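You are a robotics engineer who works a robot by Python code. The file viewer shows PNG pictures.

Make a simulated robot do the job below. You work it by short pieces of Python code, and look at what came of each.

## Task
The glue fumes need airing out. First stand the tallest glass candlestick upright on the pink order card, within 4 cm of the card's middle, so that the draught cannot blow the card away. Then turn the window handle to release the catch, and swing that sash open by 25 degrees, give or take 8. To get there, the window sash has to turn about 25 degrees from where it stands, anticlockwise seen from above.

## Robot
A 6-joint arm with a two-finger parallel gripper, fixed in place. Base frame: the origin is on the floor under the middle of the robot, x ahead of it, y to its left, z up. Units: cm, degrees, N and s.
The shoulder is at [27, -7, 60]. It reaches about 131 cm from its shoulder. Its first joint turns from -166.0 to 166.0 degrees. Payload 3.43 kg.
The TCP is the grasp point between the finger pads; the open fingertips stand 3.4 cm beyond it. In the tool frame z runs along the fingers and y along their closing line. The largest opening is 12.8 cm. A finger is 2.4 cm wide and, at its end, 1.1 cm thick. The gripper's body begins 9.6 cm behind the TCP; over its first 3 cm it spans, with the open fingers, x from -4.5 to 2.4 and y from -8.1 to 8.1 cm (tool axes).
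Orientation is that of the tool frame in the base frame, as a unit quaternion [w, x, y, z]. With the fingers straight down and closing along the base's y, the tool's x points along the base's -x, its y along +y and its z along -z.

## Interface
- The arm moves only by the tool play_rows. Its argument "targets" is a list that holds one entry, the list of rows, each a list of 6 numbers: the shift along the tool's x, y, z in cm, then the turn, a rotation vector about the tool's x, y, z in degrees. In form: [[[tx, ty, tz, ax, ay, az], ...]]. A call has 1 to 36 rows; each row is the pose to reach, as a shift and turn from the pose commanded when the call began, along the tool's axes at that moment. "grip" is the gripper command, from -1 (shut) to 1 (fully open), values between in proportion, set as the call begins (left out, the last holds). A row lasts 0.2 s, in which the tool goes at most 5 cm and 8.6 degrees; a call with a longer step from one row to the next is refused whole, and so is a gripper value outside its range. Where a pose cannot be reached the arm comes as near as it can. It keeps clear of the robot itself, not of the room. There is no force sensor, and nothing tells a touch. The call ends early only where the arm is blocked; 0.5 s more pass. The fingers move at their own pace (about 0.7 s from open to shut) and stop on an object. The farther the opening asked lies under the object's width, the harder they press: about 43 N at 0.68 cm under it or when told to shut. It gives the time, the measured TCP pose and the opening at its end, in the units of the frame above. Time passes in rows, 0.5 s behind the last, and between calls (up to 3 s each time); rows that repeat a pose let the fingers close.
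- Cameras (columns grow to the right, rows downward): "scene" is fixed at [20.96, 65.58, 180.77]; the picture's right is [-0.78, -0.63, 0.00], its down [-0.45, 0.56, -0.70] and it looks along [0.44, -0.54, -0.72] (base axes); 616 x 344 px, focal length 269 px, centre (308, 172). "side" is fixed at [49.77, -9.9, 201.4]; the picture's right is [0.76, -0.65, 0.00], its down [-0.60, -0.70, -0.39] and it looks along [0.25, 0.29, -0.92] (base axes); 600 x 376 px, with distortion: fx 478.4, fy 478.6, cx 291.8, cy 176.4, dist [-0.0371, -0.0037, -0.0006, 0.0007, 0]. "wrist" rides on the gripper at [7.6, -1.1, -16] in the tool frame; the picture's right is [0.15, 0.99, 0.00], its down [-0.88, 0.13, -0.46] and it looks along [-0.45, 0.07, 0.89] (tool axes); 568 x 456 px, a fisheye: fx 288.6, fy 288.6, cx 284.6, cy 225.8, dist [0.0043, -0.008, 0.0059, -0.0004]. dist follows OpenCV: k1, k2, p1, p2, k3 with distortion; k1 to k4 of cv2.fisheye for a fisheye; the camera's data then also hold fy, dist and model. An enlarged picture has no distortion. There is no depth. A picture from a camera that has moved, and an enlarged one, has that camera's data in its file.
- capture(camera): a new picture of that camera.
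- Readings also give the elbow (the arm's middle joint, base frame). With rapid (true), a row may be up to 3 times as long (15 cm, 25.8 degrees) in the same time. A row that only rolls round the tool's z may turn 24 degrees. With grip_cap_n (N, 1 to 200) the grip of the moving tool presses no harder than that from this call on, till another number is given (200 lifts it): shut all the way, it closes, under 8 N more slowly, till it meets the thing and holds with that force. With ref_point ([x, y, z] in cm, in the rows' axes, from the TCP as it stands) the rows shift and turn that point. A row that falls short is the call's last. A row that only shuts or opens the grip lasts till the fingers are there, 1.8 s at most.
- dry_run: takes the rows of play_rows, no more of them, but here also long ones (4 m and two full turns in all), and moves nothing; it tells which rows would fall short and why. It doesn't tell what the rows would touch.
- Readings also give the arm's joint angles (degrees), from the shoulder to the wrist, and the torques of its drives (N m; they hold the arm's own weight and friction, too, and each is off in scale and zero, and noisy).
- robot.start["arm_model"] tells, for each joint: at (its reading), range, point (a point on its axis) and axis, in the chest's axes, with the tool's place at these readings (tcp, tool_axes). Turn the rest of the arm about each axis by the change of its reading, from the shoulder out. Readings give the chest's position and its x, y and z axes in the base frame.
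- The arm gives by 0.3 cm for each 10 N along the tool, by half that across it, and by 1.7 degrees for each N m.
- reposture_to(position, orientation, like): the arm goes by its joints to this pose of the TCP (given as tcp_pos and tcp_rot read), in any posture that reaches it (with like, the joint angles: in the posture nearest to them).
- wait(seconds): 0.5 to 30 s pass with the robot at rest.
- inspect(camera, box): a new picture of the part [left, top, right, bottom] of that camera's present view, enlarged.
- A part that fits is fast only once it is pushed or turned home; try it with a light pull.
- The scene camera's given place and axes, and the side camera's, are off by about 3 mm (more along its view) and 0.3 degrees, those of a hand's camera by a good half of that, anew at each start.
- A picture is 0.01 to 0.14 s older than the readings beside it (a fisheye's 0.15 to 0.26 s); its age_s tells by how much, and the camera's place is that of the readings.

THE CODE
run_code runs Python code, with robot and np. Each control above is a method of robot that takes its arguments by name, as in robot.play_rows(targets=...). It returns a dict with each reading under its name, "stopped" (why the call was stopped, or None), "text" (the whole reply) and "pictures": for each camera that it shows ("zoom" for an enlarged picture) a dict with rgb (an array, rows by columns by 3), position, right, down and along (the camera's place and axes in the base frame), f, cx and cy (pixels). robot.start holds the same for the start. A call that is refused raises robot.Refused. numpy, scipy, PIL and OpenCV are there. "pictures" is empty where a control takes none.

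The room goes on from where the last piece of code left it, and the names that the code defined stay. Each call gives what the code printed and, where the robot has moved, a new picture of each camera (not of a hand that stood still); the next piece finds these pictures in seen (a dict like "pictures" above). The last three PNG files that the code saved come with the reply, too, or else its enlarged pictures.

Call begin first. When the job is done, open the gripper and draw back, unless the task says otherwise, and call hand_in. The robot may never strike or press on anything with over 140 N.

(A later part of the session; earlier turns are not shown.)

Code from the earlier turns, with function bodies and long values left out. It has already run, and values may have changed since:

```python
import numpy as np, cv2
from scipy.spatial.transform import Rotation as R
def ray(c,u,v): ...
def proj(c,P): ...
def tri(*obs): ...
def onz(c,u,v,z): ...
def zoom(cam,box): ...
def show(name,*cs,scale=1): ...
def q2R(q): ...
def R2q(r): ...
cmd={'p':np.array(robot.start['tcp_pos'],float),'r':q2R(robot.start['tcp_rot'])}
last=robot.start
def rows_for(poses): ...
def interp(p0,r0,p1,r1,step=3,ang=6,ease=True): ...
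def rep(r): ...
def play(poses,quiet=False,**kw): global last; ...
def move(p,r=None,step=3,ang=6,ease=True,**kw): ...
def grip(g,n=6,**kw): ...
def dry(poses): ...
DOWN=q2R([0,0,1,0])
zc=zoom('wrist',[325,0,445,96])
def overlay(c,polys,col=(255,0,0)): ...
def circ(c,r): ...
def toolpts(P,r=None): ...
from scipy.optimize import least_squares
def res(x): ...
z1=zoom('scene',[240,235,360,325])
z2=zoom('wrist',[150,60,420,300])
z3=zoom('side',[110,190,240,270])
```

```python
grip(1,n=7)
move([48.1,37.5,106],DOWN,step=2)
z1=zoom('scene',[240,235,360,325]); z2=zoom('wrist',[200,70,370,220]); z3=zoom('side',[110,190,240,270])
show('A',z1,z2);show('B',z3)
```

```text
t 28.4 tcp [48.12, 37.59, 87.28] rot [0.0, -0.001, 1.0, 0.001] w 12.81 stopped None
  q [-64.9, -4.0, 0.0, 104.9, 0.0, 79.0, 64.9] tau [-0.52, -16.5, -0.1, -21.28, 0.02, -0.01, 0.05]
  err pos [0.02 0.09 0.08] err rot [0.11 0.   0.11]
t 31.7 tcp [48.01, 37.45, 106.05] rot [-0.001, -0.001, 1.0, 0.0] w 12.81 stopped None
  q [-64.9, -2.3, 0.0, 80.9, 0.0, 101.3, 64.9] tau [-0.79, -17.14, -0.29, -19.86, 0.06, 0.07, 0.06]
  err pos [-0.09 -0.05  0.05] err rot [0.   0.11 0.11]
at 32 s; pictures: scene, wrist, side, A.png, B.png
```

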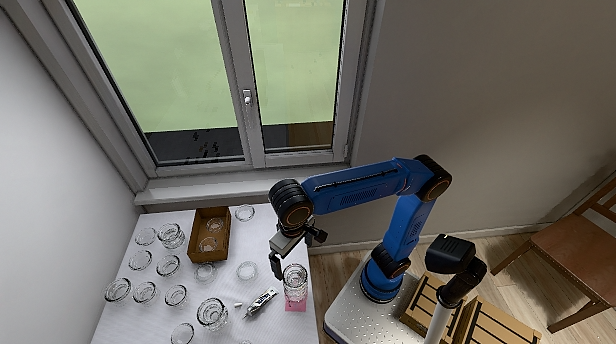

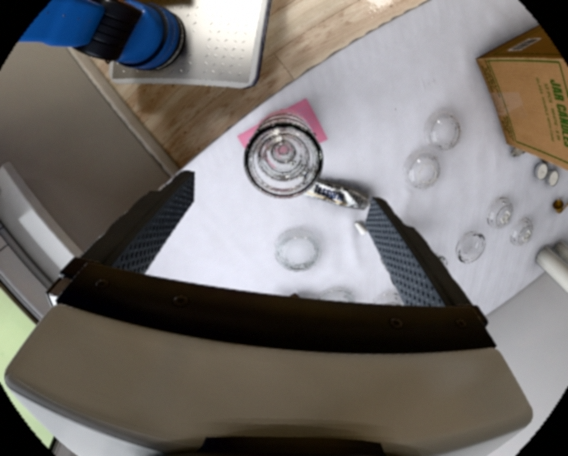

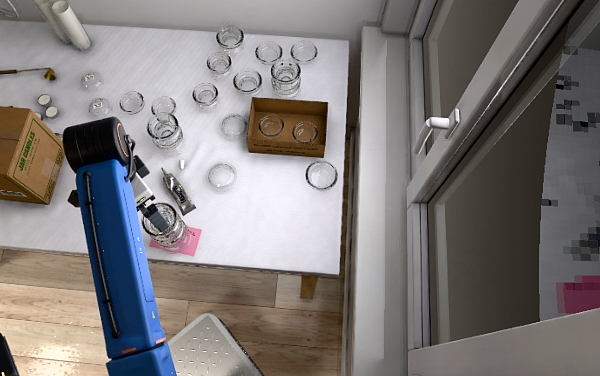

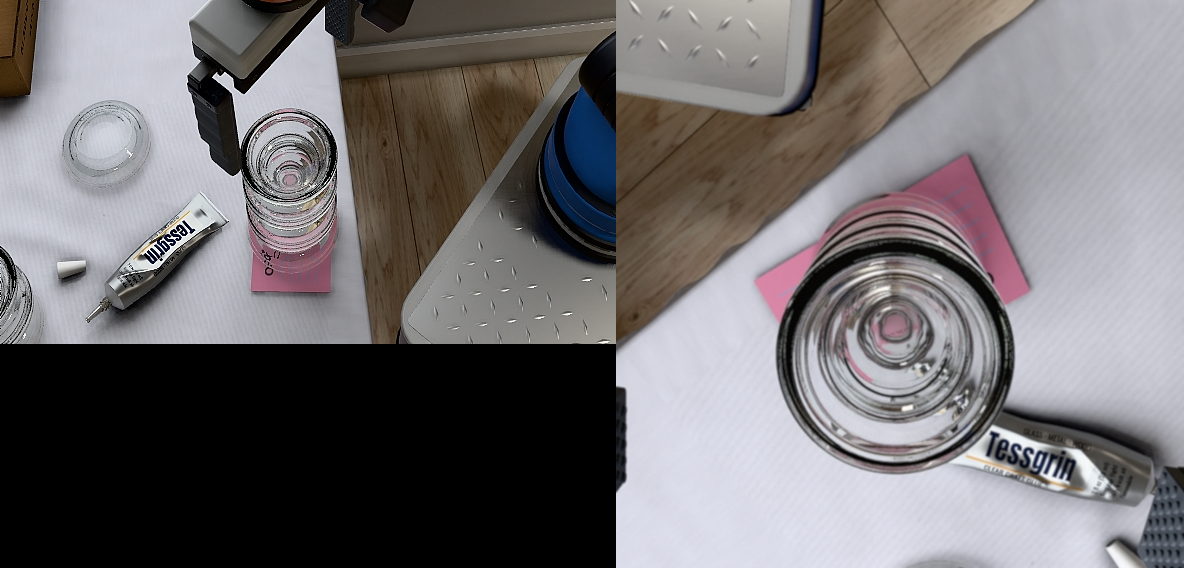

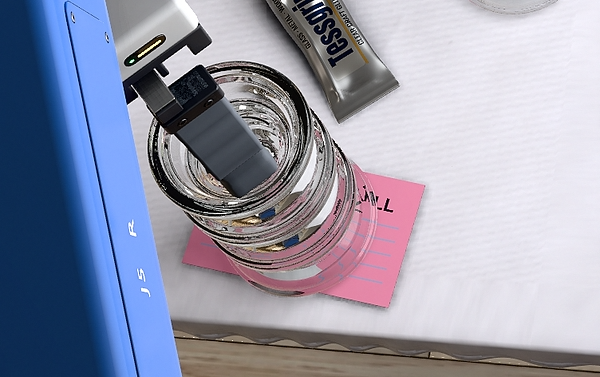

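```python
sA=zoom('scene',[235,125,338,182]); sB=zoom('scene',[290,125,393,182])
dA=zoom('side',[370,170,470,233]); dB=zoom('side',[370,313,470,376])
show('A',sA,dA);show('B',sB,dB)
sC=zoom('scene',[300,0,403,57]); sD=zoom('scene',[180,0,283,57]); show('C',sD,sC)
```

```text
at 32 s; pictures: A.png, B.png, C.png
```

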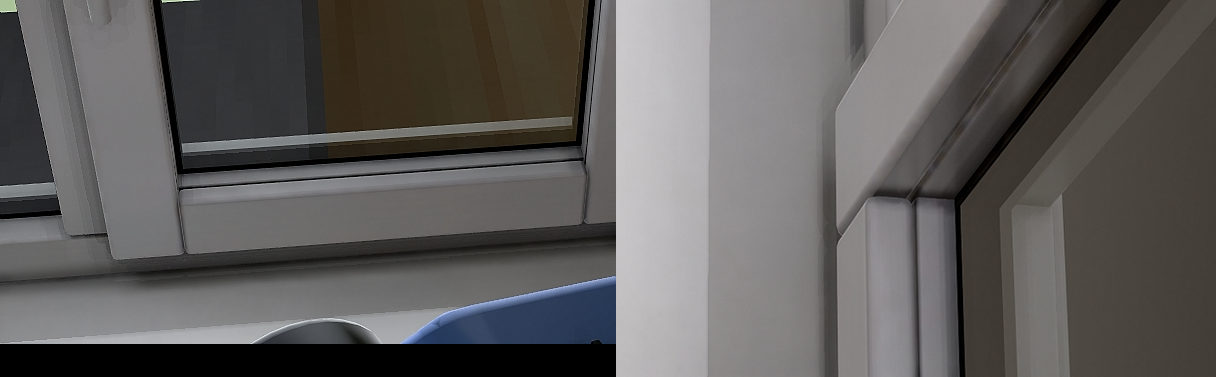

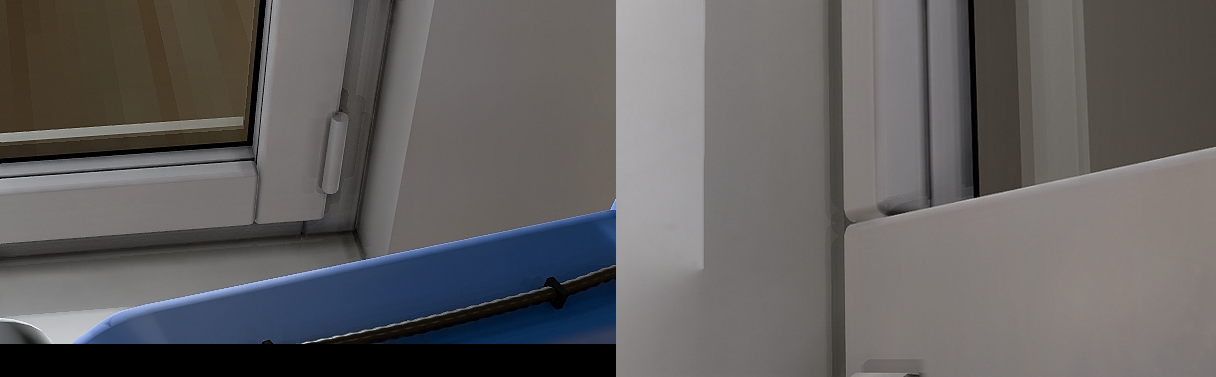

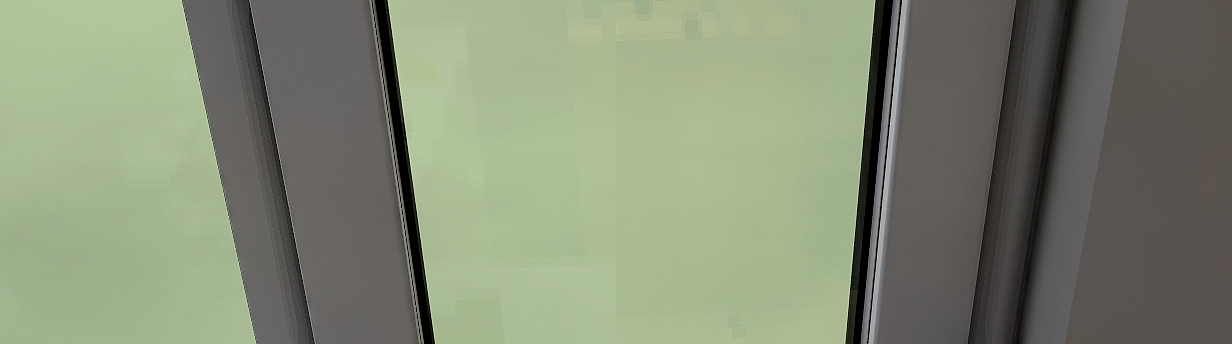

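```python
a=tri((sA,186,253),(dA,222,235));b=tri((sB,256,223),(dB,230,224));print(a,b)
print(tri((sA,179,190),(dA,252,200)),tri((sA,183,174),(dA,340,200)))
u=a[0]-b[0];print(np.degrees(np.arctan2(u[1],u[0])),np.linalg.norm(u))
z0=(a[0][2]+b[0][2])/2
for nm,c,p in (('L',sA,(112,259)),('j1',sA,(186,253)),('j2',sB,(256,223)),('R',sB,(323,219))): print(nm,onz(c,*p,z0))
AM=robot.start['arm_model']
CH=np.array(robot.start['chest position']);CA=np.array(robot.start['chest axes']).T
def fk(q,full=False):
    Rm=np.eye(3);t=np.zeros(3);pts=[]
    for i in range(7):
        ax=np.array(AM['axis'][i]);pt=np.array(AM['point'][i])
        pts.append(CH+CA@(Rm@pt+t))
        if i==2: continue
        Ri=R.from_rotvec(ax/np.linalg.norm(ax)*np.radians(q[i]-AM['at'][i])).as_matrix()
        t=t+Rm@(pt-Ri@pt);Rm=Rm@Ri
    p=CH+CA@(Rm@np.array(AM['tcp'])+t);r=R.from_matrix(CA@Rm@np.array(AM['tool_axes']).T)
    return (p,r,np.array(pts)) if full else (p,r)
print(fk(last['joint angles'])[0],last['tcp_pos'])
def ik(p,r,q0):
    idx=[0,1,3,4,5,6]
    def f(x):
        q=np.zeros(7);q[idx]=x;pp,rr=fk(q)
        return np.r_[pp-p,30*(rr*r.inv()).as_rotvec()]
    s=least_squares(f,np.array(q0,float)[idx]);q=np.zeros(7);q[idx]=s.x
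    return q,np.abs(s.fun).max()
def hor(yaw,roll):
    # tool z horizontal at azimuth yaw; roll 0 = camera up
    z=np.array([np.cos(np.radians(yaw)),np.sin(np.radians(yaw)),0]);x=np.array([0,0,1.]);y=np.cross(z,x)
    return R.from_matrix(np.stack([x,y,z],1))*R.from_euler('z',roll,degrees=True)
for roll0 in (0,180):
  for q0 in ([-30,10,0,80,80,70,0],[-30,10,0,80,-80,70,0],[-30,10,0,80,80,-70,0],[-30,10,0,80,-80,-70,0]):
    q,e=ik(np.array([98,7,119.]),hor(-40,roll0),q0)
    q2,e2=ik(np.array([95,4,123.]),hor(-40,roll0-90),q)
    q3,e3=ik(np.array([78,11,123.]),hor(-15,roll0-90),q2)
    print(roll0,q,round(e,2),q2,q3)
```

```text
(array([99.54,  1.53, 82.54]), [0.57, 0.57]) (array([ 74.71, -23.35,  82.5 ]), [0.67, 0.67])
(array([98.92,  1.29, 89.89]), [0.96, 0.96]) (array([101.84,  -1.22,  88.54]), [0.46, 0.46])
45.05931289130646 35.143822288447765
L [104.66   6.15  82.52]
j1 [100.19   1.62  82.52]
j2 [ 75.36 -23.15  82.52]
R [ 71.02 -27.29  82.52]
[ 47.85  37.41 106.36] [48.01, 37.45, 106.05]
0 [-30.28   6.61   0.    85.61 269.2   70.29 -87.65] 0.0 [ -29.17    2.77    0.     85.46  270.67   69.17 -181.9 ] [ -42.57  -16.71    0.    103.94  271.76   57.61 -183.28]
0 [-30.28   6.61   0.    85.61 -90.8   70.29 -87.65] 0.0 [ -29.17    2.77    0.     85.46  -89.33   69.17 -181.9 ] [ -42.57  -16.71    0.    103.94  -88.24   57.61 -183.28]
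0 [-30.29   6.62   0.    85.59  89.21 -70.3   92.35] 0.0 [-29.18   2.78   0.    85.44  90.68 -69.19  -1.9 ] [-42.6  -16.7    0.   103.93  91.76 -57.64  -3.28]
0 [ -30.29    6.62    0.     85.59 -270.79  -70.3    92.35] 0.0 [ -29.18    2.78    0.     85.44 -269.32  -69.19   -1.9 ] [ -42.6   -16.7     0.    103.93 -268.24  -57.64   -3.28]
180 [-30.28   6.61   0.    85.58 -90.79  70.29  92.33] 0.0 [-29.17   2.78   0.    85.44 -89.33  69.18  -1.9 ] [-42.59 -16.7    0.   103.93 -88.25  57.62  -3.27]
180 [-30.28   6.61   0.    85.58 -90.79  70.29  92.33] 0.0 [-29.17   2.78   0.    85.44 -89.33  69.18  -1.9 ] [-42.59 -16.7    0.   103.93 -88.25  57.62  -3.27]
180 [-30.29   6.62   0.    85.57  89.21 -70.3  -87.67] 0.0 [ -29.19    2.79    0.     85.43   90.68  -69.2  -181.9 ] [ -42.61  -16.69    0.    103.92   91.75  -57.65 -183.27]
180 [-30.29   6.62   0.    85.57  89.21 -70.3  -87.67] 0.0 [ -29.19    2.79    0.     85.43   90.68  -69.2  -181.9 ] [ -42.61  -16.69    0.    103.92   91.75  -57.65 -183.27]
at 32 s; pictures: none, as the robot has not moved
```

```python
def check(poses,every=3):
    q=np.array(last['joint angles'])
    for i,(p,r) in enumerate(poses):
        q,e=ik(p,r,q)
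        if i%every==0 or i==len(poses)-1:
            print(i,p,q,round(e,2),'wrist',fk(q,True)[2][5])
n=np.array([1,-1,0])/np.sqrt(2); uu=np.array([1,1,0])/np.sqrt(2); ez=np.array([0,0,1.])
H0=np.array([98.2,6.7,123.5])
p1=np.array([56,33,112.]);p2=H0-18*n-2*ez
path=interp(cmd['p'],cmd['r'],p1,DOWN,3)+interp(p1,DOWN,p2,hor(-45,180),3,6)
check(path);print(len(path))
dry(path[:36])
```

```text
0 [ 48.69  37.17 106.44] [-63.9   -2.08   0.    80.57  -0.   101.51  63.9 ] 0.0 wrist [ 48.69  37.16 131.54]
3 [ 53.95  34.17 110.44] [-56.85  -0.66   0.    74.09  -0.   106.57  56.85] 0.0 wrist [ 53.96  34.16 135.54]
6 [ 56.14  32.94 112.04] [-54.16   0.23   0.    71.08  -0.45 108.59  54.19] 0.0 wrist [ 55.97  33.   137.14]
9 [ 58.02  32.07 112.65] [-54.72   0.3    0.    70.41  -6.5  107.9   55.06] 0.0 wrist [ 55.5   33.17 137.6 ]
12 [ 61.64  30.4  113.82] [-55.72   0.43   0.    70.09 -18.11 106.05  56.93] 0.0 wrist [ 54.83  33.71 137.75]
15 [ 66.37  28.22 115.34] [-56.53   0.62   0.    71.39 -33.09 102.72  60.24] 0.0 wrist [ 54.64  34.69 136.57]
18 [ 71.62  25.81 117.03] [-56.21   1.11   0.    74.47 -49.19  98.49  65.66] 0.0 wrist [ 55.76  35.88 133.68]
21 [ 76.76  23.44 118.69] [-54.3    2.29   0.    78.1  -64.59  94.77  73.01] 0.0 wrist [ 58.57  36.84 129.63]
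24 [ 81.19  21.4  120.12] [-51.31   4.19   0.    80.76 -77.66  92.73  80.81] 0.0 wrist [ 62.53  37.27 125.57]
27 [ 84.3   19.97 121.12] [-48.55   6.14   0.    81.92 -86.69  92.3   86.83] 0.0 wrist [ 66.17  37.26 122.62]
30 [ 85.47  19.43 121.5 ] [-47.39   7.03   0.    82.14 -90.04  92.38  89.16] 0.0 wrist [ 67.72  37.17 121.51]
31
every row is in reach
at 32 s; pictures: scene, wrist, side
```

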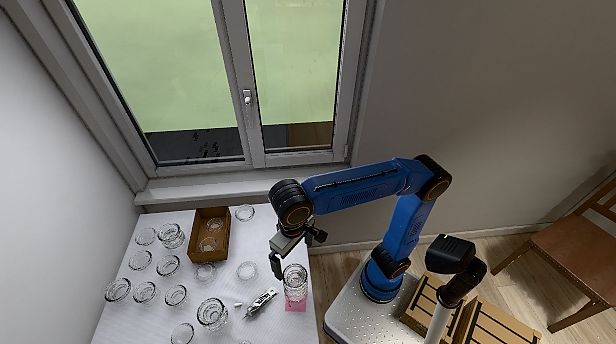

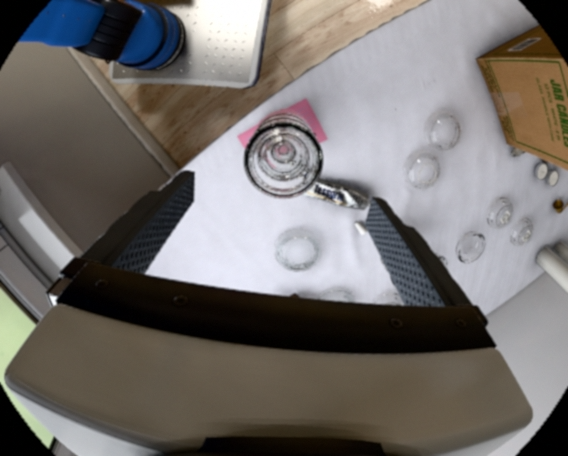

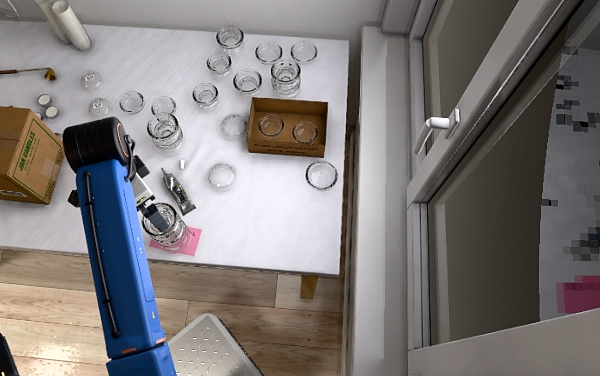

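```python
play(path)
grip(1,n=2)
w=robot.capture(camera='wrist')['pictures']['wrist']
uv=proj(w,[H0,H0-13*ez]);print(uv)
c=uv.mean(0);hw1=zoom('wrist',[int(c[0]-90),int(c[1]-80),int(c[0]+90),int(c[1]+100)])
```

```text
t 38.4 tcp [85.23, 19.41, 121.75] rot [0.654, 0.269, 0.653, -0.271] w 12.81 stopped None
  q [-47.6, 6.7, 0.0, 82.1, -90.2, 92.5, 88.8] tau [-0.98, -26.38, -0.27, -20.98, -1.72, -0.06, 0.01]
  err pos [-0.24 -0.02  0.25] err rot [-0.18 -0.01  0.1 ]
t 38.8 tcp [85.23, 19.42, 121.75] rot [0.654, 0.269, 0.653, -0.271] w 12.81 stopped None
  q [-47.6, 6.7, 0.0, 82.1, -90.2, 92.5, 88.7] tau [-0.92, -26.4, -0.45, -21.46, -1.65, -0.02, -0.03]
  err pos [-0.24 -0.01  0.25] err rot [-0.18 -0.01  0.1 ]
[[283.79 167.62]
 [300.89  61.08]]
at 39 s; pictures: scene, wrist, side, 064_zoom.png
```

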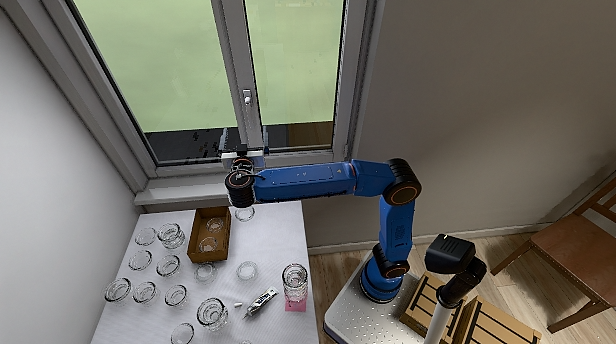

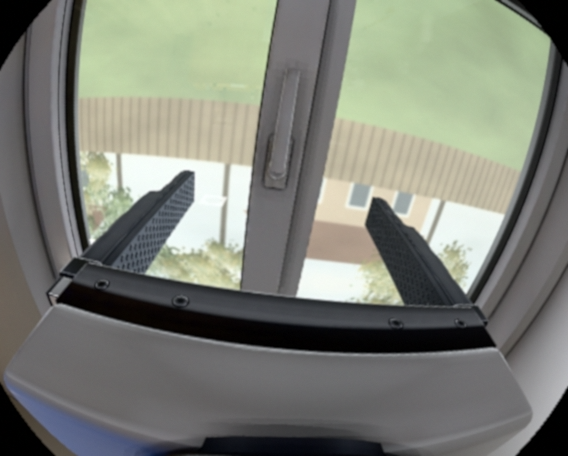

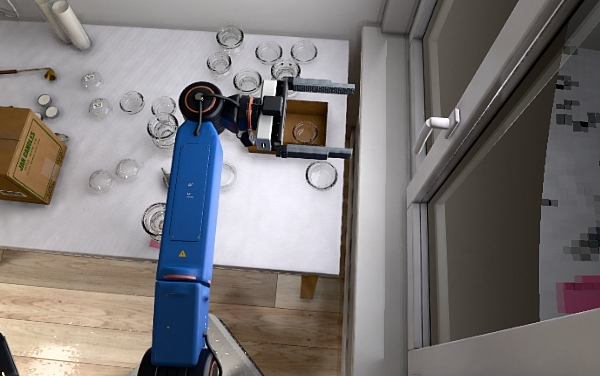

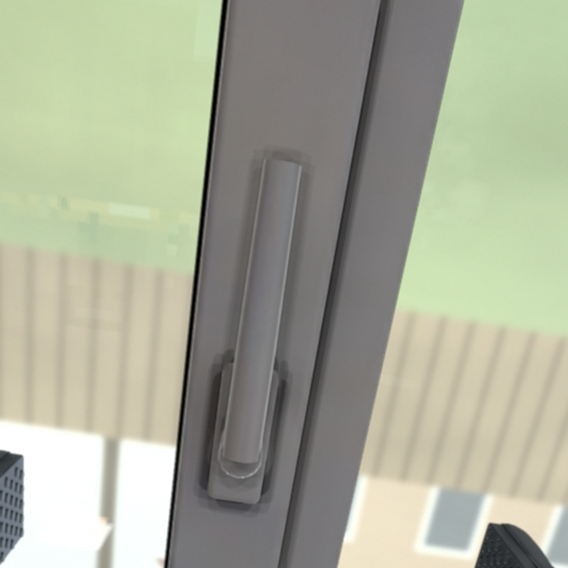

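```python
def hz(name=None,half=85):
    w=robot.capture(camera='wrist')['pictures']['wrist']
    uv=proj(w,[H0+3*ez+4*n,H0-13*ez]);c=uv.mean(0)
    return zoom('wrist',[int(max(0,c[0]-half)),int(max(0,c[1]-half)),int(c[0]+half),int(c[1]+half)]),w
hw1b,_=hz()
move(H0-13*n-10*uu-2*ez,hor(-10,180),step=2.5,ang=5); grip(1,n=2,quiet=True)
hw2,w2=hz(half=100)
show('A',hw1b,hw2)
```

```text
t 42.1 tcp [81.66, 9.01, 121.61] rot [0.706, 0.06, 0.703, -0.062] w 12.81 stopped None
  q [-34.3, -17.1, 0.0, 105.6, -88.9, 44.3, 88.1] tau [-0.63, -5.4, -0.28, -22.43, -1.2, 0.06, 0.06]
  err pos [-0.28  0.19  0.11] err rot [-0.18 -0.23  0.1 ]
at 43 s; pictures: scene, wrist, side, A.png
```

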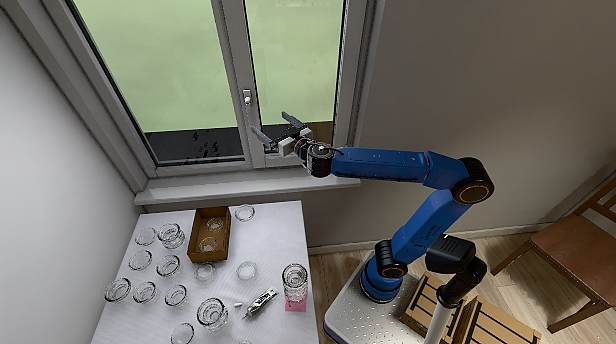

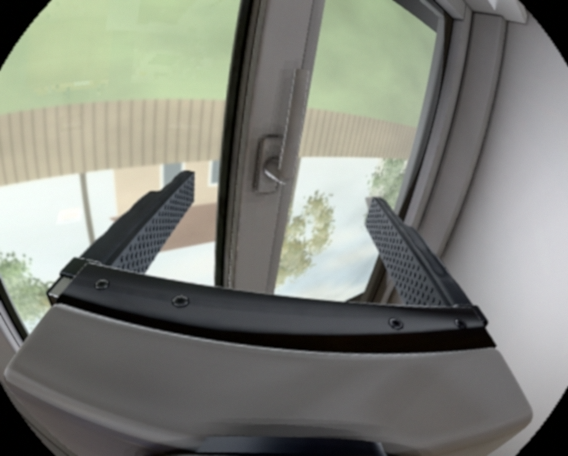

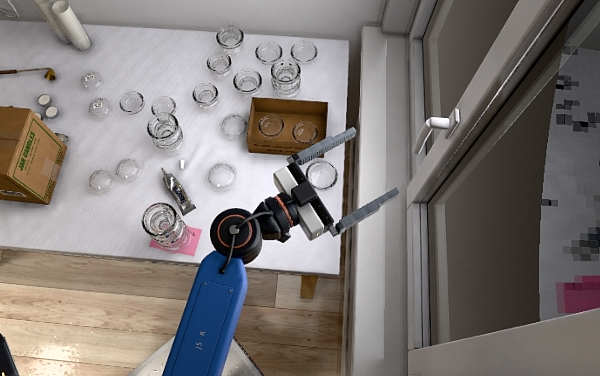

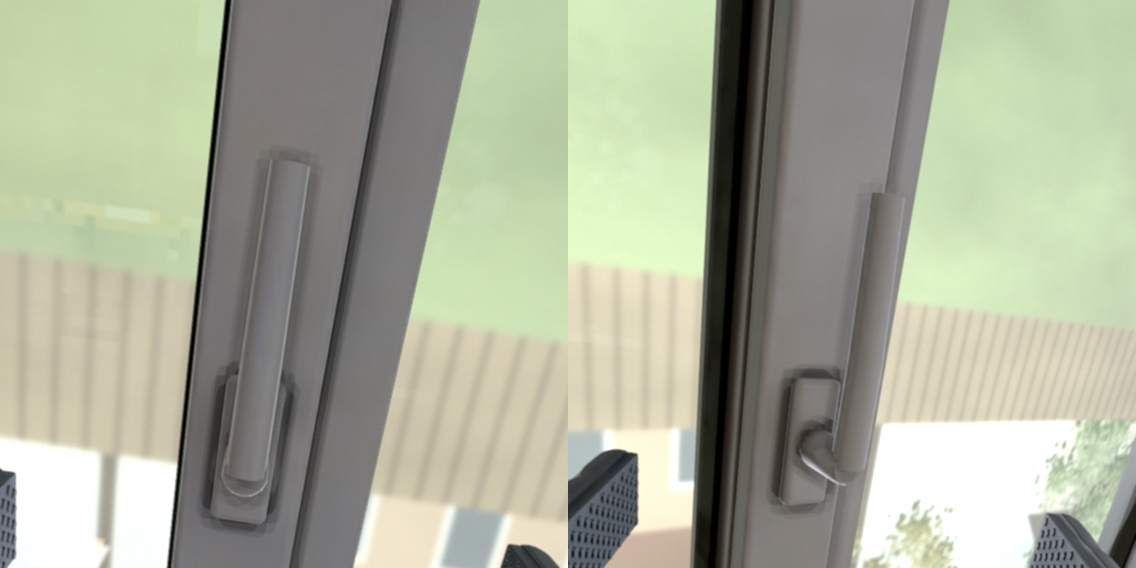

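```python
path=interp(cmd['p'],cmd['r'],H0-15*n+3*uu-2*ez,hor(-62,180),2.5,5)
check(path,every=5)
play(path); grip(1,n=2,quiet=True)
hw3,w3=hz(half=100)
show('A',hw3)
```

```text
0 [ 82.02   8.94 121.5 ] [-34.22 -16.53   0.   105.56 -89.03  44.8   88.63] 0.0 wrist [ 57.35  13.55 121.51]
5 [ 84.4   12.18 121.5 ] [-41.08  -6.94   0.    97.4  -90.19  67.53  90.5 ] 0.0 wrist [ 61.92  23.35 121.51]
10 [ 87.91  16.97 121.5 ] [-44.04   9.23   0.    79.36 -90.1   93.97  88.59] 0.0 wrist [ 71.75  36.18 121.51]
15 [ 89.71  19.43 121.5 ] [-43.71  18.3    0.    66.94 -91.34 105.65  85.05] 0.0 wrist [ 77.93  41.59 121.51]
t 46.7 tcp [89.69, 19.53, 121.64] rot [0.607, 0.362, 0.605, -0.366] w 12.81 stopped None
  q [-43.8, 18.0, 0.0, 66.8, -91.6, 105.8, 84.6] tau [-0.42, -35.43, -0.23, -20.45, -1.51, -0.09, 0.03]
  err pos [-0.02  0.1   0.14] err rot [-0.36  0.03  0.02]
at 47 s; pictures: scene, wrist, side, A.png
```

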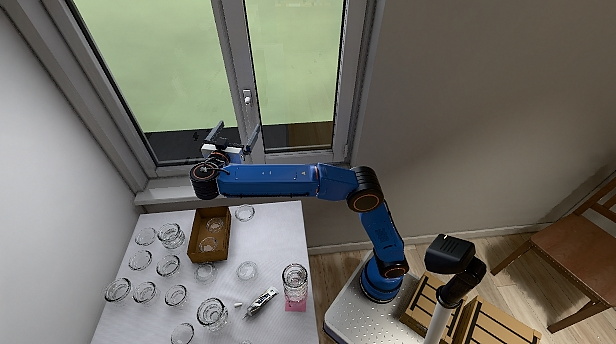

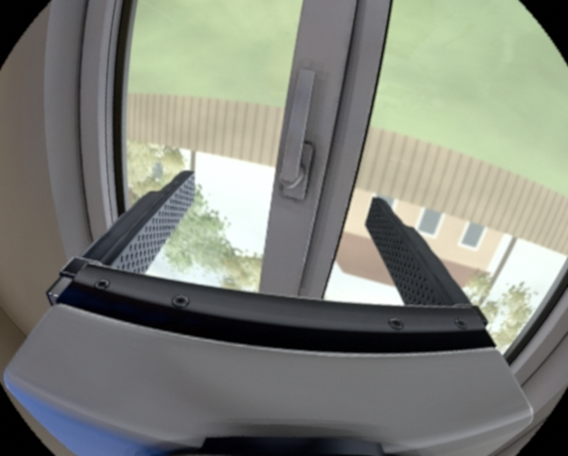

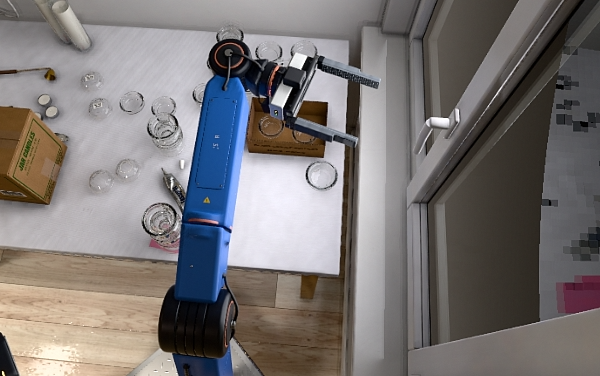

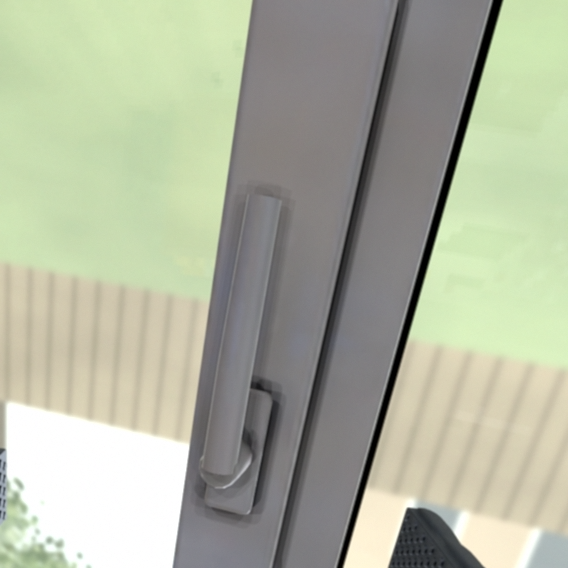

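```python
def W(p): return np.array([np.dot(p,uu),np.dot(p,n),p[2]])
def Wi(a,b,c): return a*uu+b*n+c*ez
for nm,o in [('tip',[(290,161),(320,194),(264,197)]),('top',[(247,480),(282,472),(218,474)]),('pl1',[(211,518),(213,502),(205,507)]),('pl2',[(264,524),(257,503),(249,515)])]:
    p,e=tri((hw1b,*o[0]),(hw2,*o[1]),(hw3,*o[2]));print(nm,p,W(p),e)
print(W(H0),W(a[0]) if False else '')
for p in ([99.54,1.53,82.54],[74.71,-23.35,82.5],[98.19,6.91,123.22],[98.81,6.68,110.37]): print(W(np.array(p)))
show('A',cv2.resize(hw1b['rgb'][340:540,180:320],None,fx=3,fy=3,interpolation=cv2.INTER_CUBIC),cv2.resize(hw2['rgb'][340:540,190:330],None,fx=3,fy=3,interpolation=cv2.INTER_CUBIC),cv2.resize(hw3['rgb'][340:540,170:310],None,fx=3,fy=3,interpolation=cv2.INTER_CUBIC))
```

```text
tip [ 97.38   6.48 111.75] [ 73.44  64.28 111.75] [0.08, 0.05, 0.13]
top [ 97.16   6.8  124.06] [ 73.51  63.89 124.06] [0.07, 0.02, 0.08]
pl1 [ 98.97   3.   127.4 ] [ 72.1   67.86 127.4 ] [0.03, 0.25, 0.22]
pl2 [100.59   5.21 127.26] [ 74.81  67.45 127.26] [0.06, 0.02, 0.03]
[ 74.18  64.7  123.5 ] 
[71.47 69.3  82.54]
[36.32 69.34 82.5 ]
[ 74.32  64.54 123.22]
[ 74.59  65.15 110.37]
at 47 s; pictures: A.png
```

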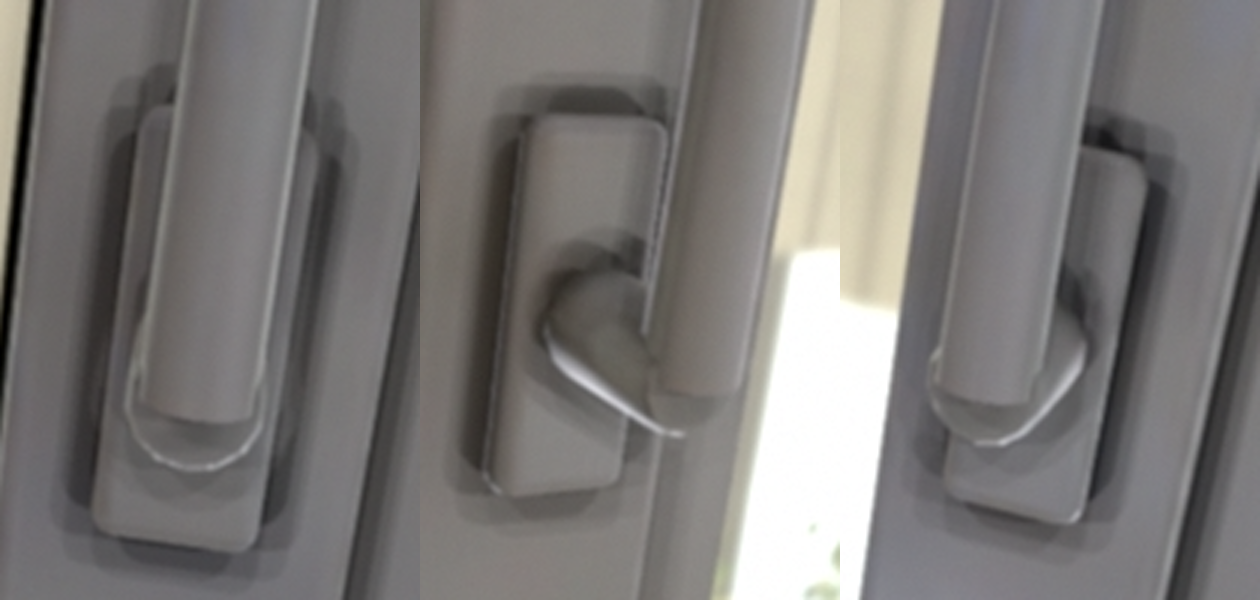

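```python
p,e=tri((hw2,271.7,381),(hw3,271,392.7));print('plate bottom',W(p),e)
p,e=tri((hw1b,243.3,496),(hw2,277,485),(hw3,219,487.5));print('neck top',W(p),e)
G=hor(-45,180)
move(Wi(73.6,56,116.9),G,step=2.5,ang=5,grip=0.0)
move(Wi(73.6,59.5,116.9),G,step=1)
z1=zoom('side',[370,95,480,170]); z2=zoom('wrist',[170,100,400,330])
show('A',z1,z2)
```

```text
plate bottom [ 74.72  67.59 120.33] [0.02, 0.02]
neck top [ 73.54  64.21 124.89] [0.06, 0.02, 0.06]
t 49.2 tcp [91.51, 12.39, 117.06] rot [0.654, 0.271, 0.652, -0.272] w 7.37 stopped None
  q [-38.7, 6.2, 0.0, 88.1, -90.7, 83.9, 94.5] tau [-0.22, -25.58, -0.18, -21.48, -1.63, 0.11, 0.08]
  err pos [-0.13 -0.06  0.16] err rot [-0.14 -0.12 -0.15]
t 51.0 tcp [93.91, 9.86, 117.02] rot [0.653, 0.27, 0.652, -0.273] w 6.37 stopped None
  q [-35.3, 6.7, 0.0, 87.5, -90.9, 80.5, 94.2] tau [-0.26, -26.83, -0.3, -21.51, -1.76, 0.03, 0.06]
  err pos [-0.21 -0.11  0.12] err rot [-0.26  0.02 -0.18]
at 51 s; pictures: scene, wrist, side, A.png
```

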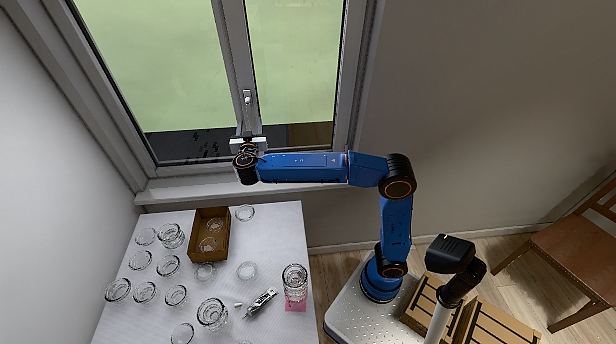

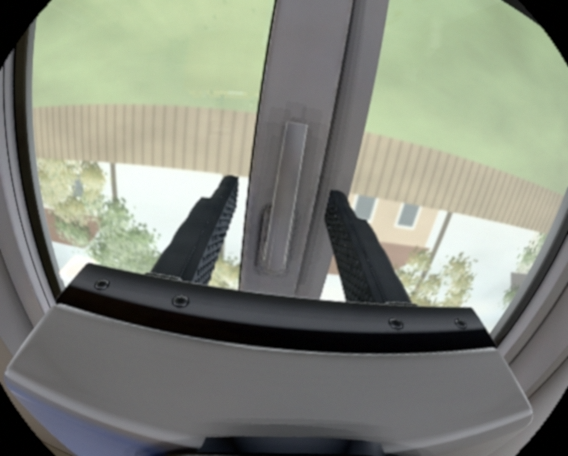

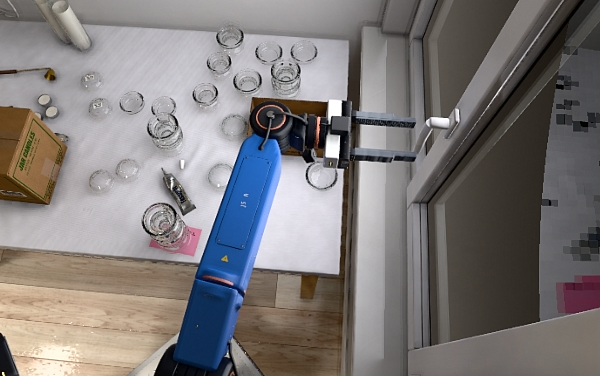

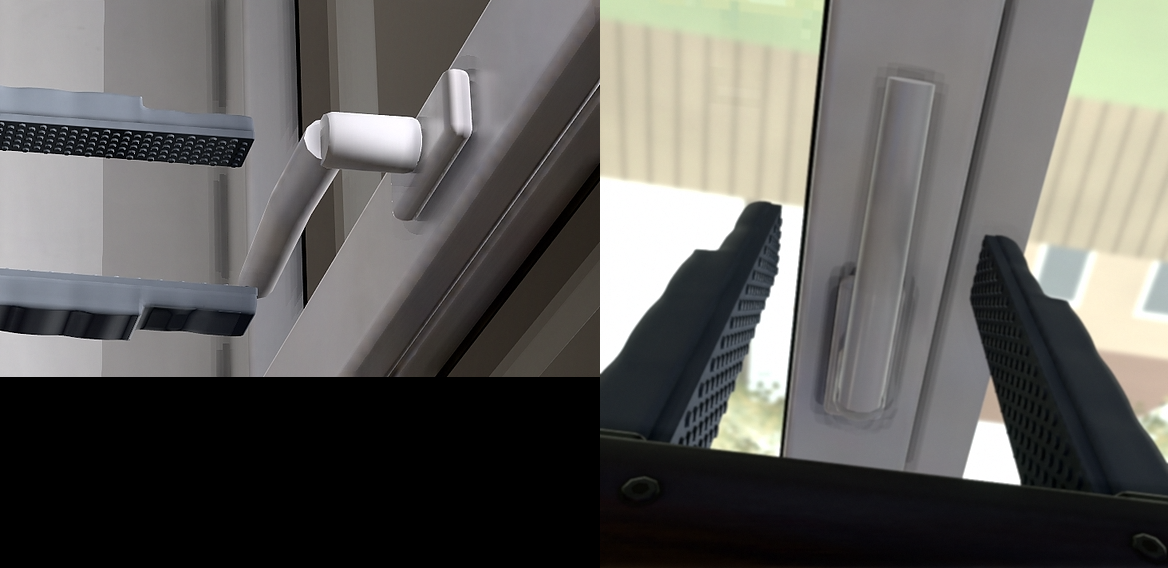

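```python
move(Wi(73.7,63.8,116.9),G,step=0.8)
grip(0,n=2)
free=dict(last); print(W(np.array(last['tcp_pos'])))
z1=zoom('side',[370,95,480,170]); z2=zoom('wrist',[170,100,400,330])
show('A',z1,z2)
```

```text
t 53.4 tcp [96.94, 6.96, 117.02] rot [0.654, 0.27, 0.652, -0.272] w 6.37 stopped None
  q [-31.3, 7.7, 0.0, 86.3, -91.2, 76.6, 94.1] tau [-0.61, -27.61, 0.02, -21.98, -1.66, 0.05, 0.02]
  err pos [-0.29 -0.04  0.12] err rot [-0.21 -0.09 -0.08]
t 53.9 tcp [96.94, 6.96, 117.02] rot [0.653, 0.271, 0.652, -0.273] w 6.37 stopped None
  q [-31.3, 7.7, 0.0, 86.3, -91.2, 76.6, 94.1] tau [-0.74, -27.74, -0.29, -21.9, -1.61, 0.11, 0.03]
  err pos [-0.29 -0.04  0.12] err rot [-0.18 -0.01 -0.26]
[ 73.47  63.63 117.02]
at 54 s; pictures: scene, wrist, side, A.png
```

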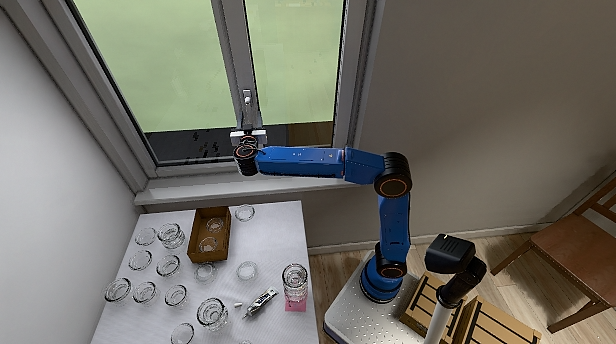

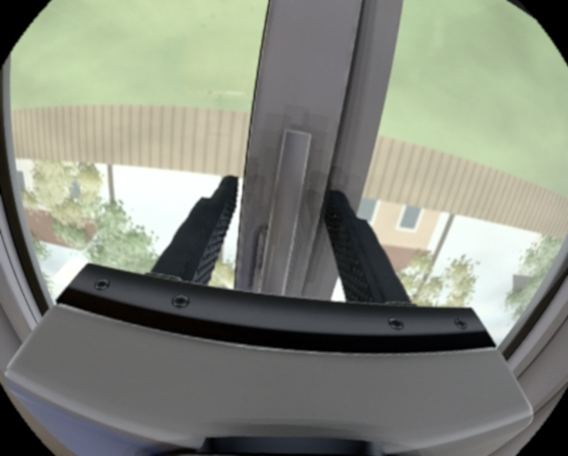

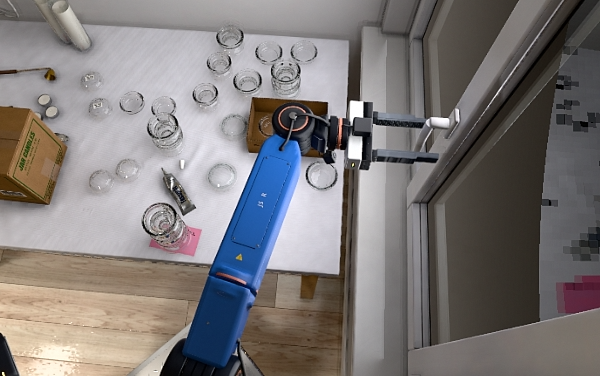

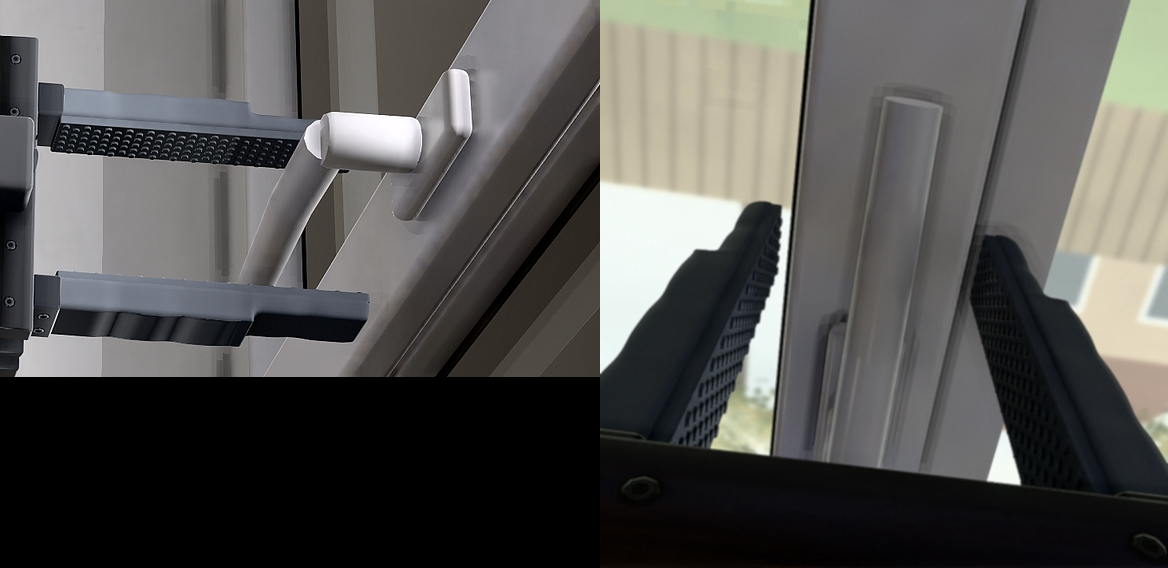

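```python
D=[([-10.4,1.6,0,92.6,0,85.8,10.4],[-0.82,-22.14,-0.16,-21.47,0.05,0.0,0.06]),
([-18.2,-0.7,0,81.4,0,99.3,18.2],[-0.65,-18.57,-0.43,-20.19,0.0,-0.06,0.06]),
([-39.1,-1.7,0,82.6,0,99.1,39.1],[0.07,-18.57,-0.57,-20.63,0.07,-0.01,-0.01]),
([-39.3,-3.6,0,93,0,90.6,39.3],[-0.67,-17.06,-0.4,-21.24,0.11,0.03,0.03]),
([-39.3,-3.6,0,104.4,0,79.2,39.3],[-0.44,-17.59,0.04,-21.35,0.12,-0.07,-0.03]),
([-64.9,-2.3,0,80.9,0,101.3,64.9],[-0.79,-17.14,-0.29,-19.86,0.06,0.07,0.06]),
([-47.6,6.7,0,82.1,-90.2,92.5,88.8],[-0.95,-26.39,-0.27,-21.2,-1.69,-0.04,0.0]),
([-34.3,-17.1,0,105.6,-88.9,44.3,88.1],[-0.63,-5.4,-0.28,-22.43,-1.2,0.06,0.06]),
([-43.8,18.0,0,66.8,-91.6,105.8,84.6],[-0.42,-35.43,-0.23,-20.45,-1.51,-0.09,0.03]),
([-38.7,6.2,0,88.1,-90.7,83.9,94.5],[-0.22,-25.58,-0.18,-21.48,-1.63,0.11,0.08]),
([-35.3,6.7,0,87.5,-90.9,80.5,94.2],[-0.26,-26.83,-0.3,-21.51,-1.76,0.03,0.06]),
([-31.3,7.7,0,86.3,-91.2,76.6,94.1],[-0.68,-27.68,0.02,-21.94,-1.64,0.08,0.02])]
IDX=[0,1,3,4,5,6]
def jac(q):
    p,r=fk(q);J=np.zeros((6,6))
    for k,i in enumerate(IDX):
        q2=np.array(q,float);q2[i]+=0.01;p2,r2=fk(q2)
        J[:3,k]=(p2-p)/100/np.radians(0.01);J[3:,k]=(r2*r.inv()).as_rotvec()/np.radians(0.01)
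    return J
def gfeat(q):
    def hs(q):
        p,r,pts=fk(q,True);return np.array([pts[2][2],pts[3][2],pts[4][2],pts[5][2],p[2]])/100
    h=hs(q);F=np.zeros((6,5))
    for k,i in enumerate(IDX):
        q2=np.array(q,float);q2[i]+=0.01;F[k]=(hs(q2)-h)/np.radians(0.01)
    return np.c_[F,np.eye(6)]
A_=np.vstack([gfeat(q) for q,t in D]);b_=np.concatenate([np.array(t)[IDX] for q,t in D])
wt=np.tile([1,1,1,4,4,4],len(D))
GP=np.linalg.lstsq(A_*wt[:,None],b_*wt,rcond=1e-4)[0];print(GP,np.abs(A_@GP-b_).reshape(-1,6).max(0))
def force(r=None):
    r=r or last;q=r['joint angles'];t=np.array(r['joint torques'])[IDX]-gfeat(q)@GP
    w=np.linalg.solve(jac(q).T,t)
    return W(w[:3]),W(w[3:])
def st():
    f,m=force();print('  W tcp',W(np.array(last['tcp_pos'])),'err',W(np.array(last['tcp_pos'])-cmd['p']),'rot err',W((q2R(last['tcp_rot'])*cmd['r'].inv()).as_rotvec(degrees=True)),'w',last['grip_width'],'F(u,n,z)',f,'M',m)
st()
move(Wi(73.8,63.9,116.9),G,quiet=True)
grip(-1,n=8,grip_cap_n=25,quiet=True);st()
grip(-1,n=3,grip_cap_n=200,quiet=True);st()
z1=zoom('side',[370,95,480,170]); z2=zoom('wrist',[170,100,400,330])
show('A',z1,z2)
```

```text
[ 4.01 17.37 53.44 12.81  6.92 -0.54  1.77 -3.23  0.06 -0.    0.04] [0.61 0.7  0.32 0.11 0.12 0.07]
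  W tcp [ 73.47  63.63 117.02] err [-0.23 -0.17  0.12] rot err [-0.14 -0.12 -0.26] w 6.37 F(u,n,z) [ 0.53 -0.19  0.29] M [ 0.09 -0.   -0.12]
  W tcp [ 73.6   63.79 117.05] err [-0.2  -0.11  0.15] rot err [ 0.03  0.07 -0.15] w 1.67 F(u,n,z) [-0.63  1.25 -1.25] M [-0.69  0.09  0.19]
  W tcp [ 73.6   63.79 117.05] err [-0.2  -0.11  0.15] rot err [ 0.    0.   -0.23] w 1.69 F(u,n,z) [1.3  1.85 0.71] M [ 0.57 -0.1  -0.34]
at 59 s; pictures: scene, wrist, side, A.png
```

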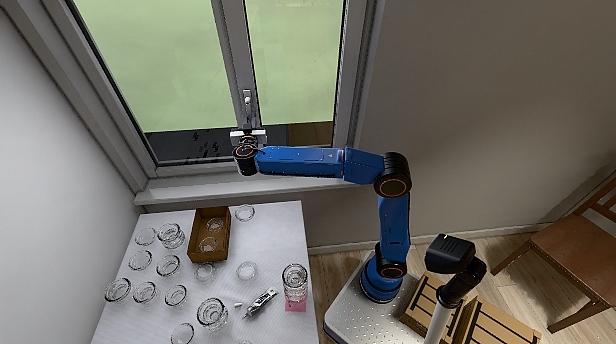

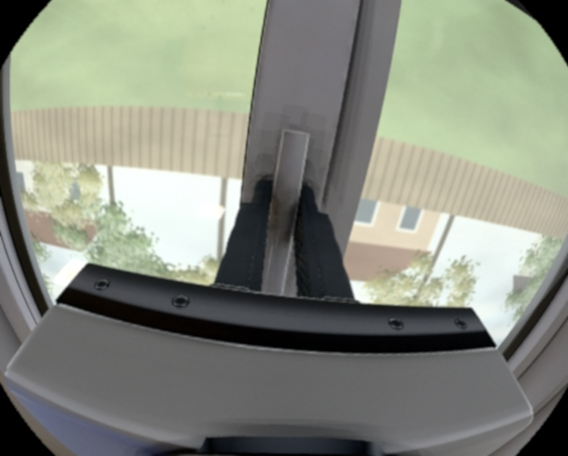

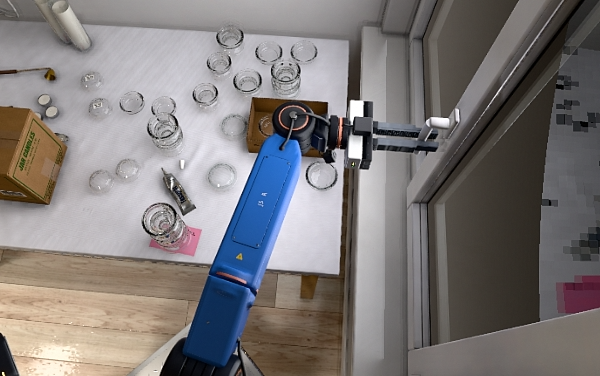

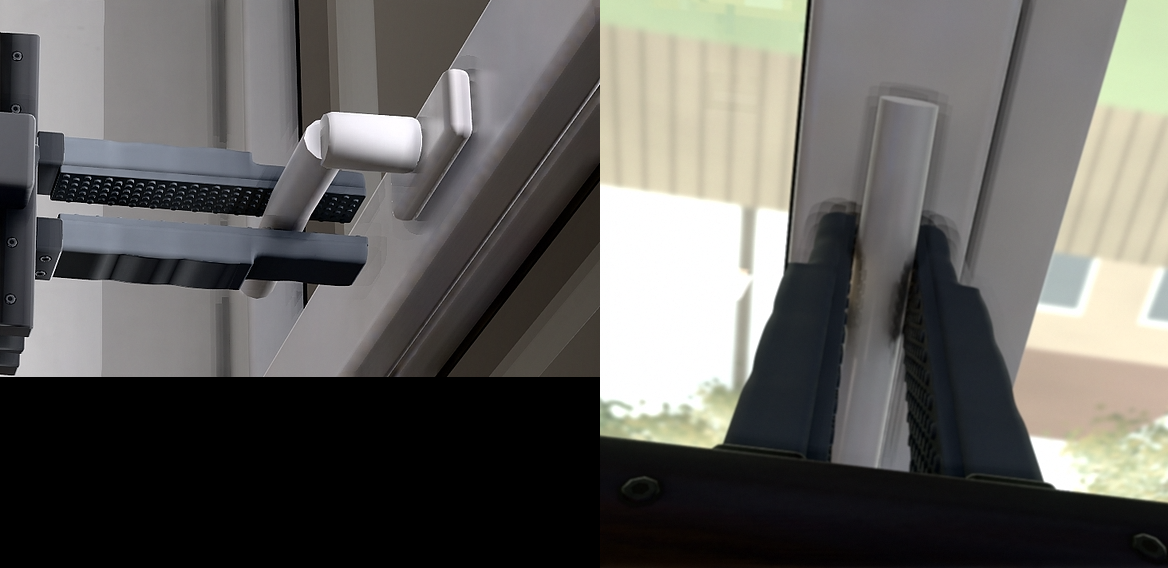

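```python
PIV=Wi(73.8,63.9,123.7); P0=cmd['p'].copy(); R0=cmd['r']
def hpose(a):
    Q=R.from_rotvec(-n*np.radians(a));return PIV+Q.apply(P0-PIV),Q*R0
ha=0
def turn(a1,step=2.5):
    global ha
    k=int(np.ceil(abs(a1-ha)/step))
    r=play([hpose(a) for a in np.linspace(ha,a1,k+1)[1:]],quiet=True);ha=a1
    print(a1,end='');st();return r
turn(4,2)
if np.linalg.norm(force()[0])<35: turn(10,2)
z1=zoom('side',[370,95,480,170]); z2=zoom('scene',[200,70,310,160])
show('A',z1,z2)
```

```text
4  W tcp [ 73.54  63.65 117.07] err [ 0.21 -0.25  0.15] rot err [-0.06  2.36  0.18] w 1.7 F(u,n,z) [-15.07  -1.66  -5.02] M [-0.81 -1.    1.53]
10  W tcp [ 73.34  63.61 117.16] err [ 0.72 -0.29  0.16] rot err [-0.14  2.35  0.54] w 1.85 F(u,n,z) [-27.02   0.7   -4.6 ] M [-0.68 -0.84  2.12]
at 60 s; pictures: scene, wrist, side, A.png
```

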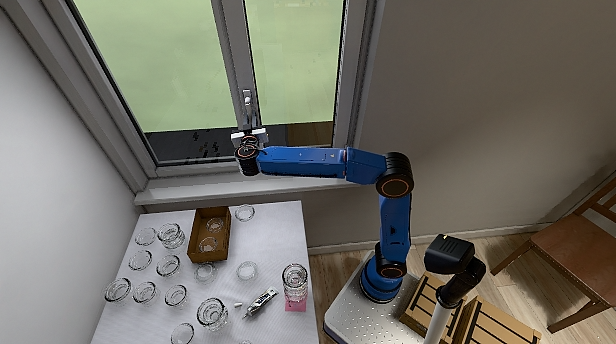

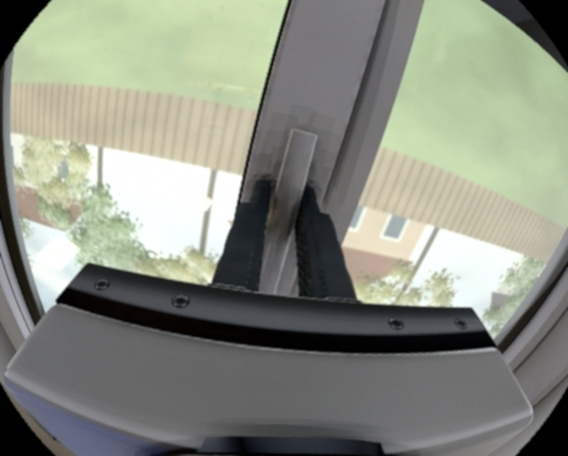

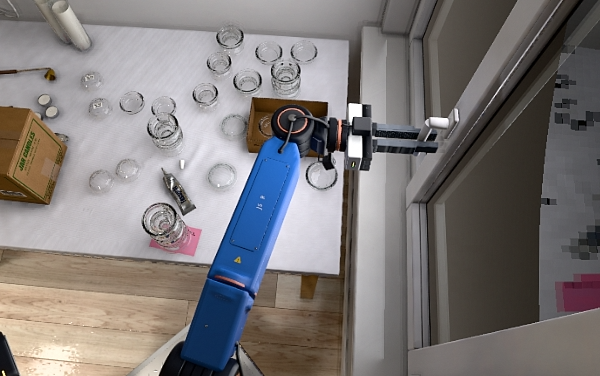

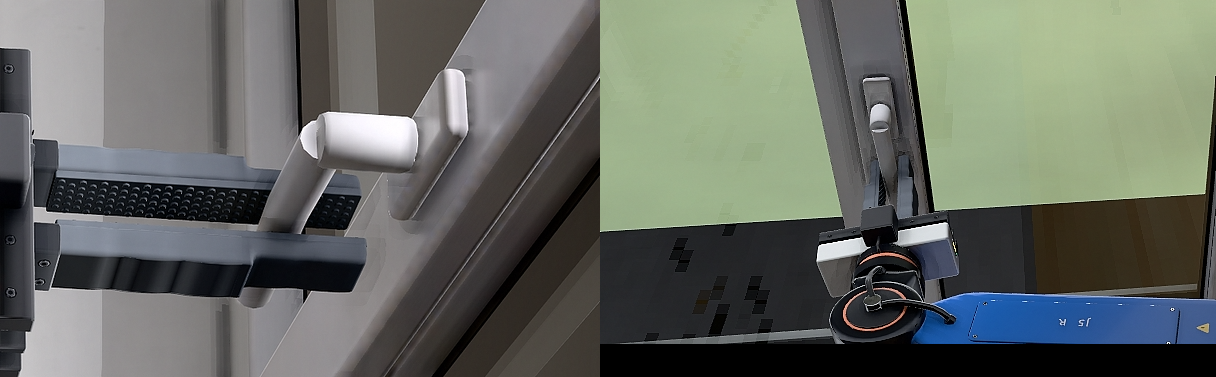

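```python
def hang():
    d=W(np.array(last['tcp_pos']))-np.array([73.6,0,123.85]);return np.degrees(np.arctan2(-d[0],-d[2])),np.hypot(d[0],d[2])
for a in (12,14,16,18):
    turn(a,1); print('     lever',hang())
    if np.linalg.norm(force()[0])>42: break
z1=zoom('side',[370,95,480,170]); z2=zoom('scene',[200,70,310,160])
show('A',z1,z2)
```

```text
12  W tcp [ 72.99  63.59 117.1 ] err [ 0.61 -0.31  0.05] rot err [-0.04  2.21  0.65] w 1.85 F(u,n,z) [-25.95   0.26  -1.96] M [ 0.28 -1.03  2.26]
     lever (np.float64(5.124803877073538), np.float64(6.777091498437165))
14  W tcp [ 72.92  63.56 117.16] err [ 0.77 -0.34  0.06] rot err [-0.09  2.02  0.31] w 1.87 F(u,n,z) [-29.1   -0.16  -3.84] M [-0.09 -0.91  2.45]
     lever (np.float64(5.77060249239056), np.float64(6.72407473168281))
16  W tcp [ 72.65  63.5  117.29] err [ 0.72 -0.4   0.13] rot err [-0.16  1.78  0.74] w 1.87 F(u,n,z) [-26.75   0.52  -2.08] M [-0.44 -0.66  1.69]
     lever (np.float64(8.25594143910987), np.float64(6.628696485102667))
18  W tcp [ 72.41  63.53 117.27] err [ 0.72 -0.37  0.04] rot err [-0.08  2.25  0.74] w 1.87 F(u,n,z) [-28.34   0.24  -0.52] M [-0.65 -0.76  2.29]
     lever (np.float64(10.210674953604864), np.float64(6.6858870835910995))
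at 63 s; pictures: scene, wrist, side, A.png
```

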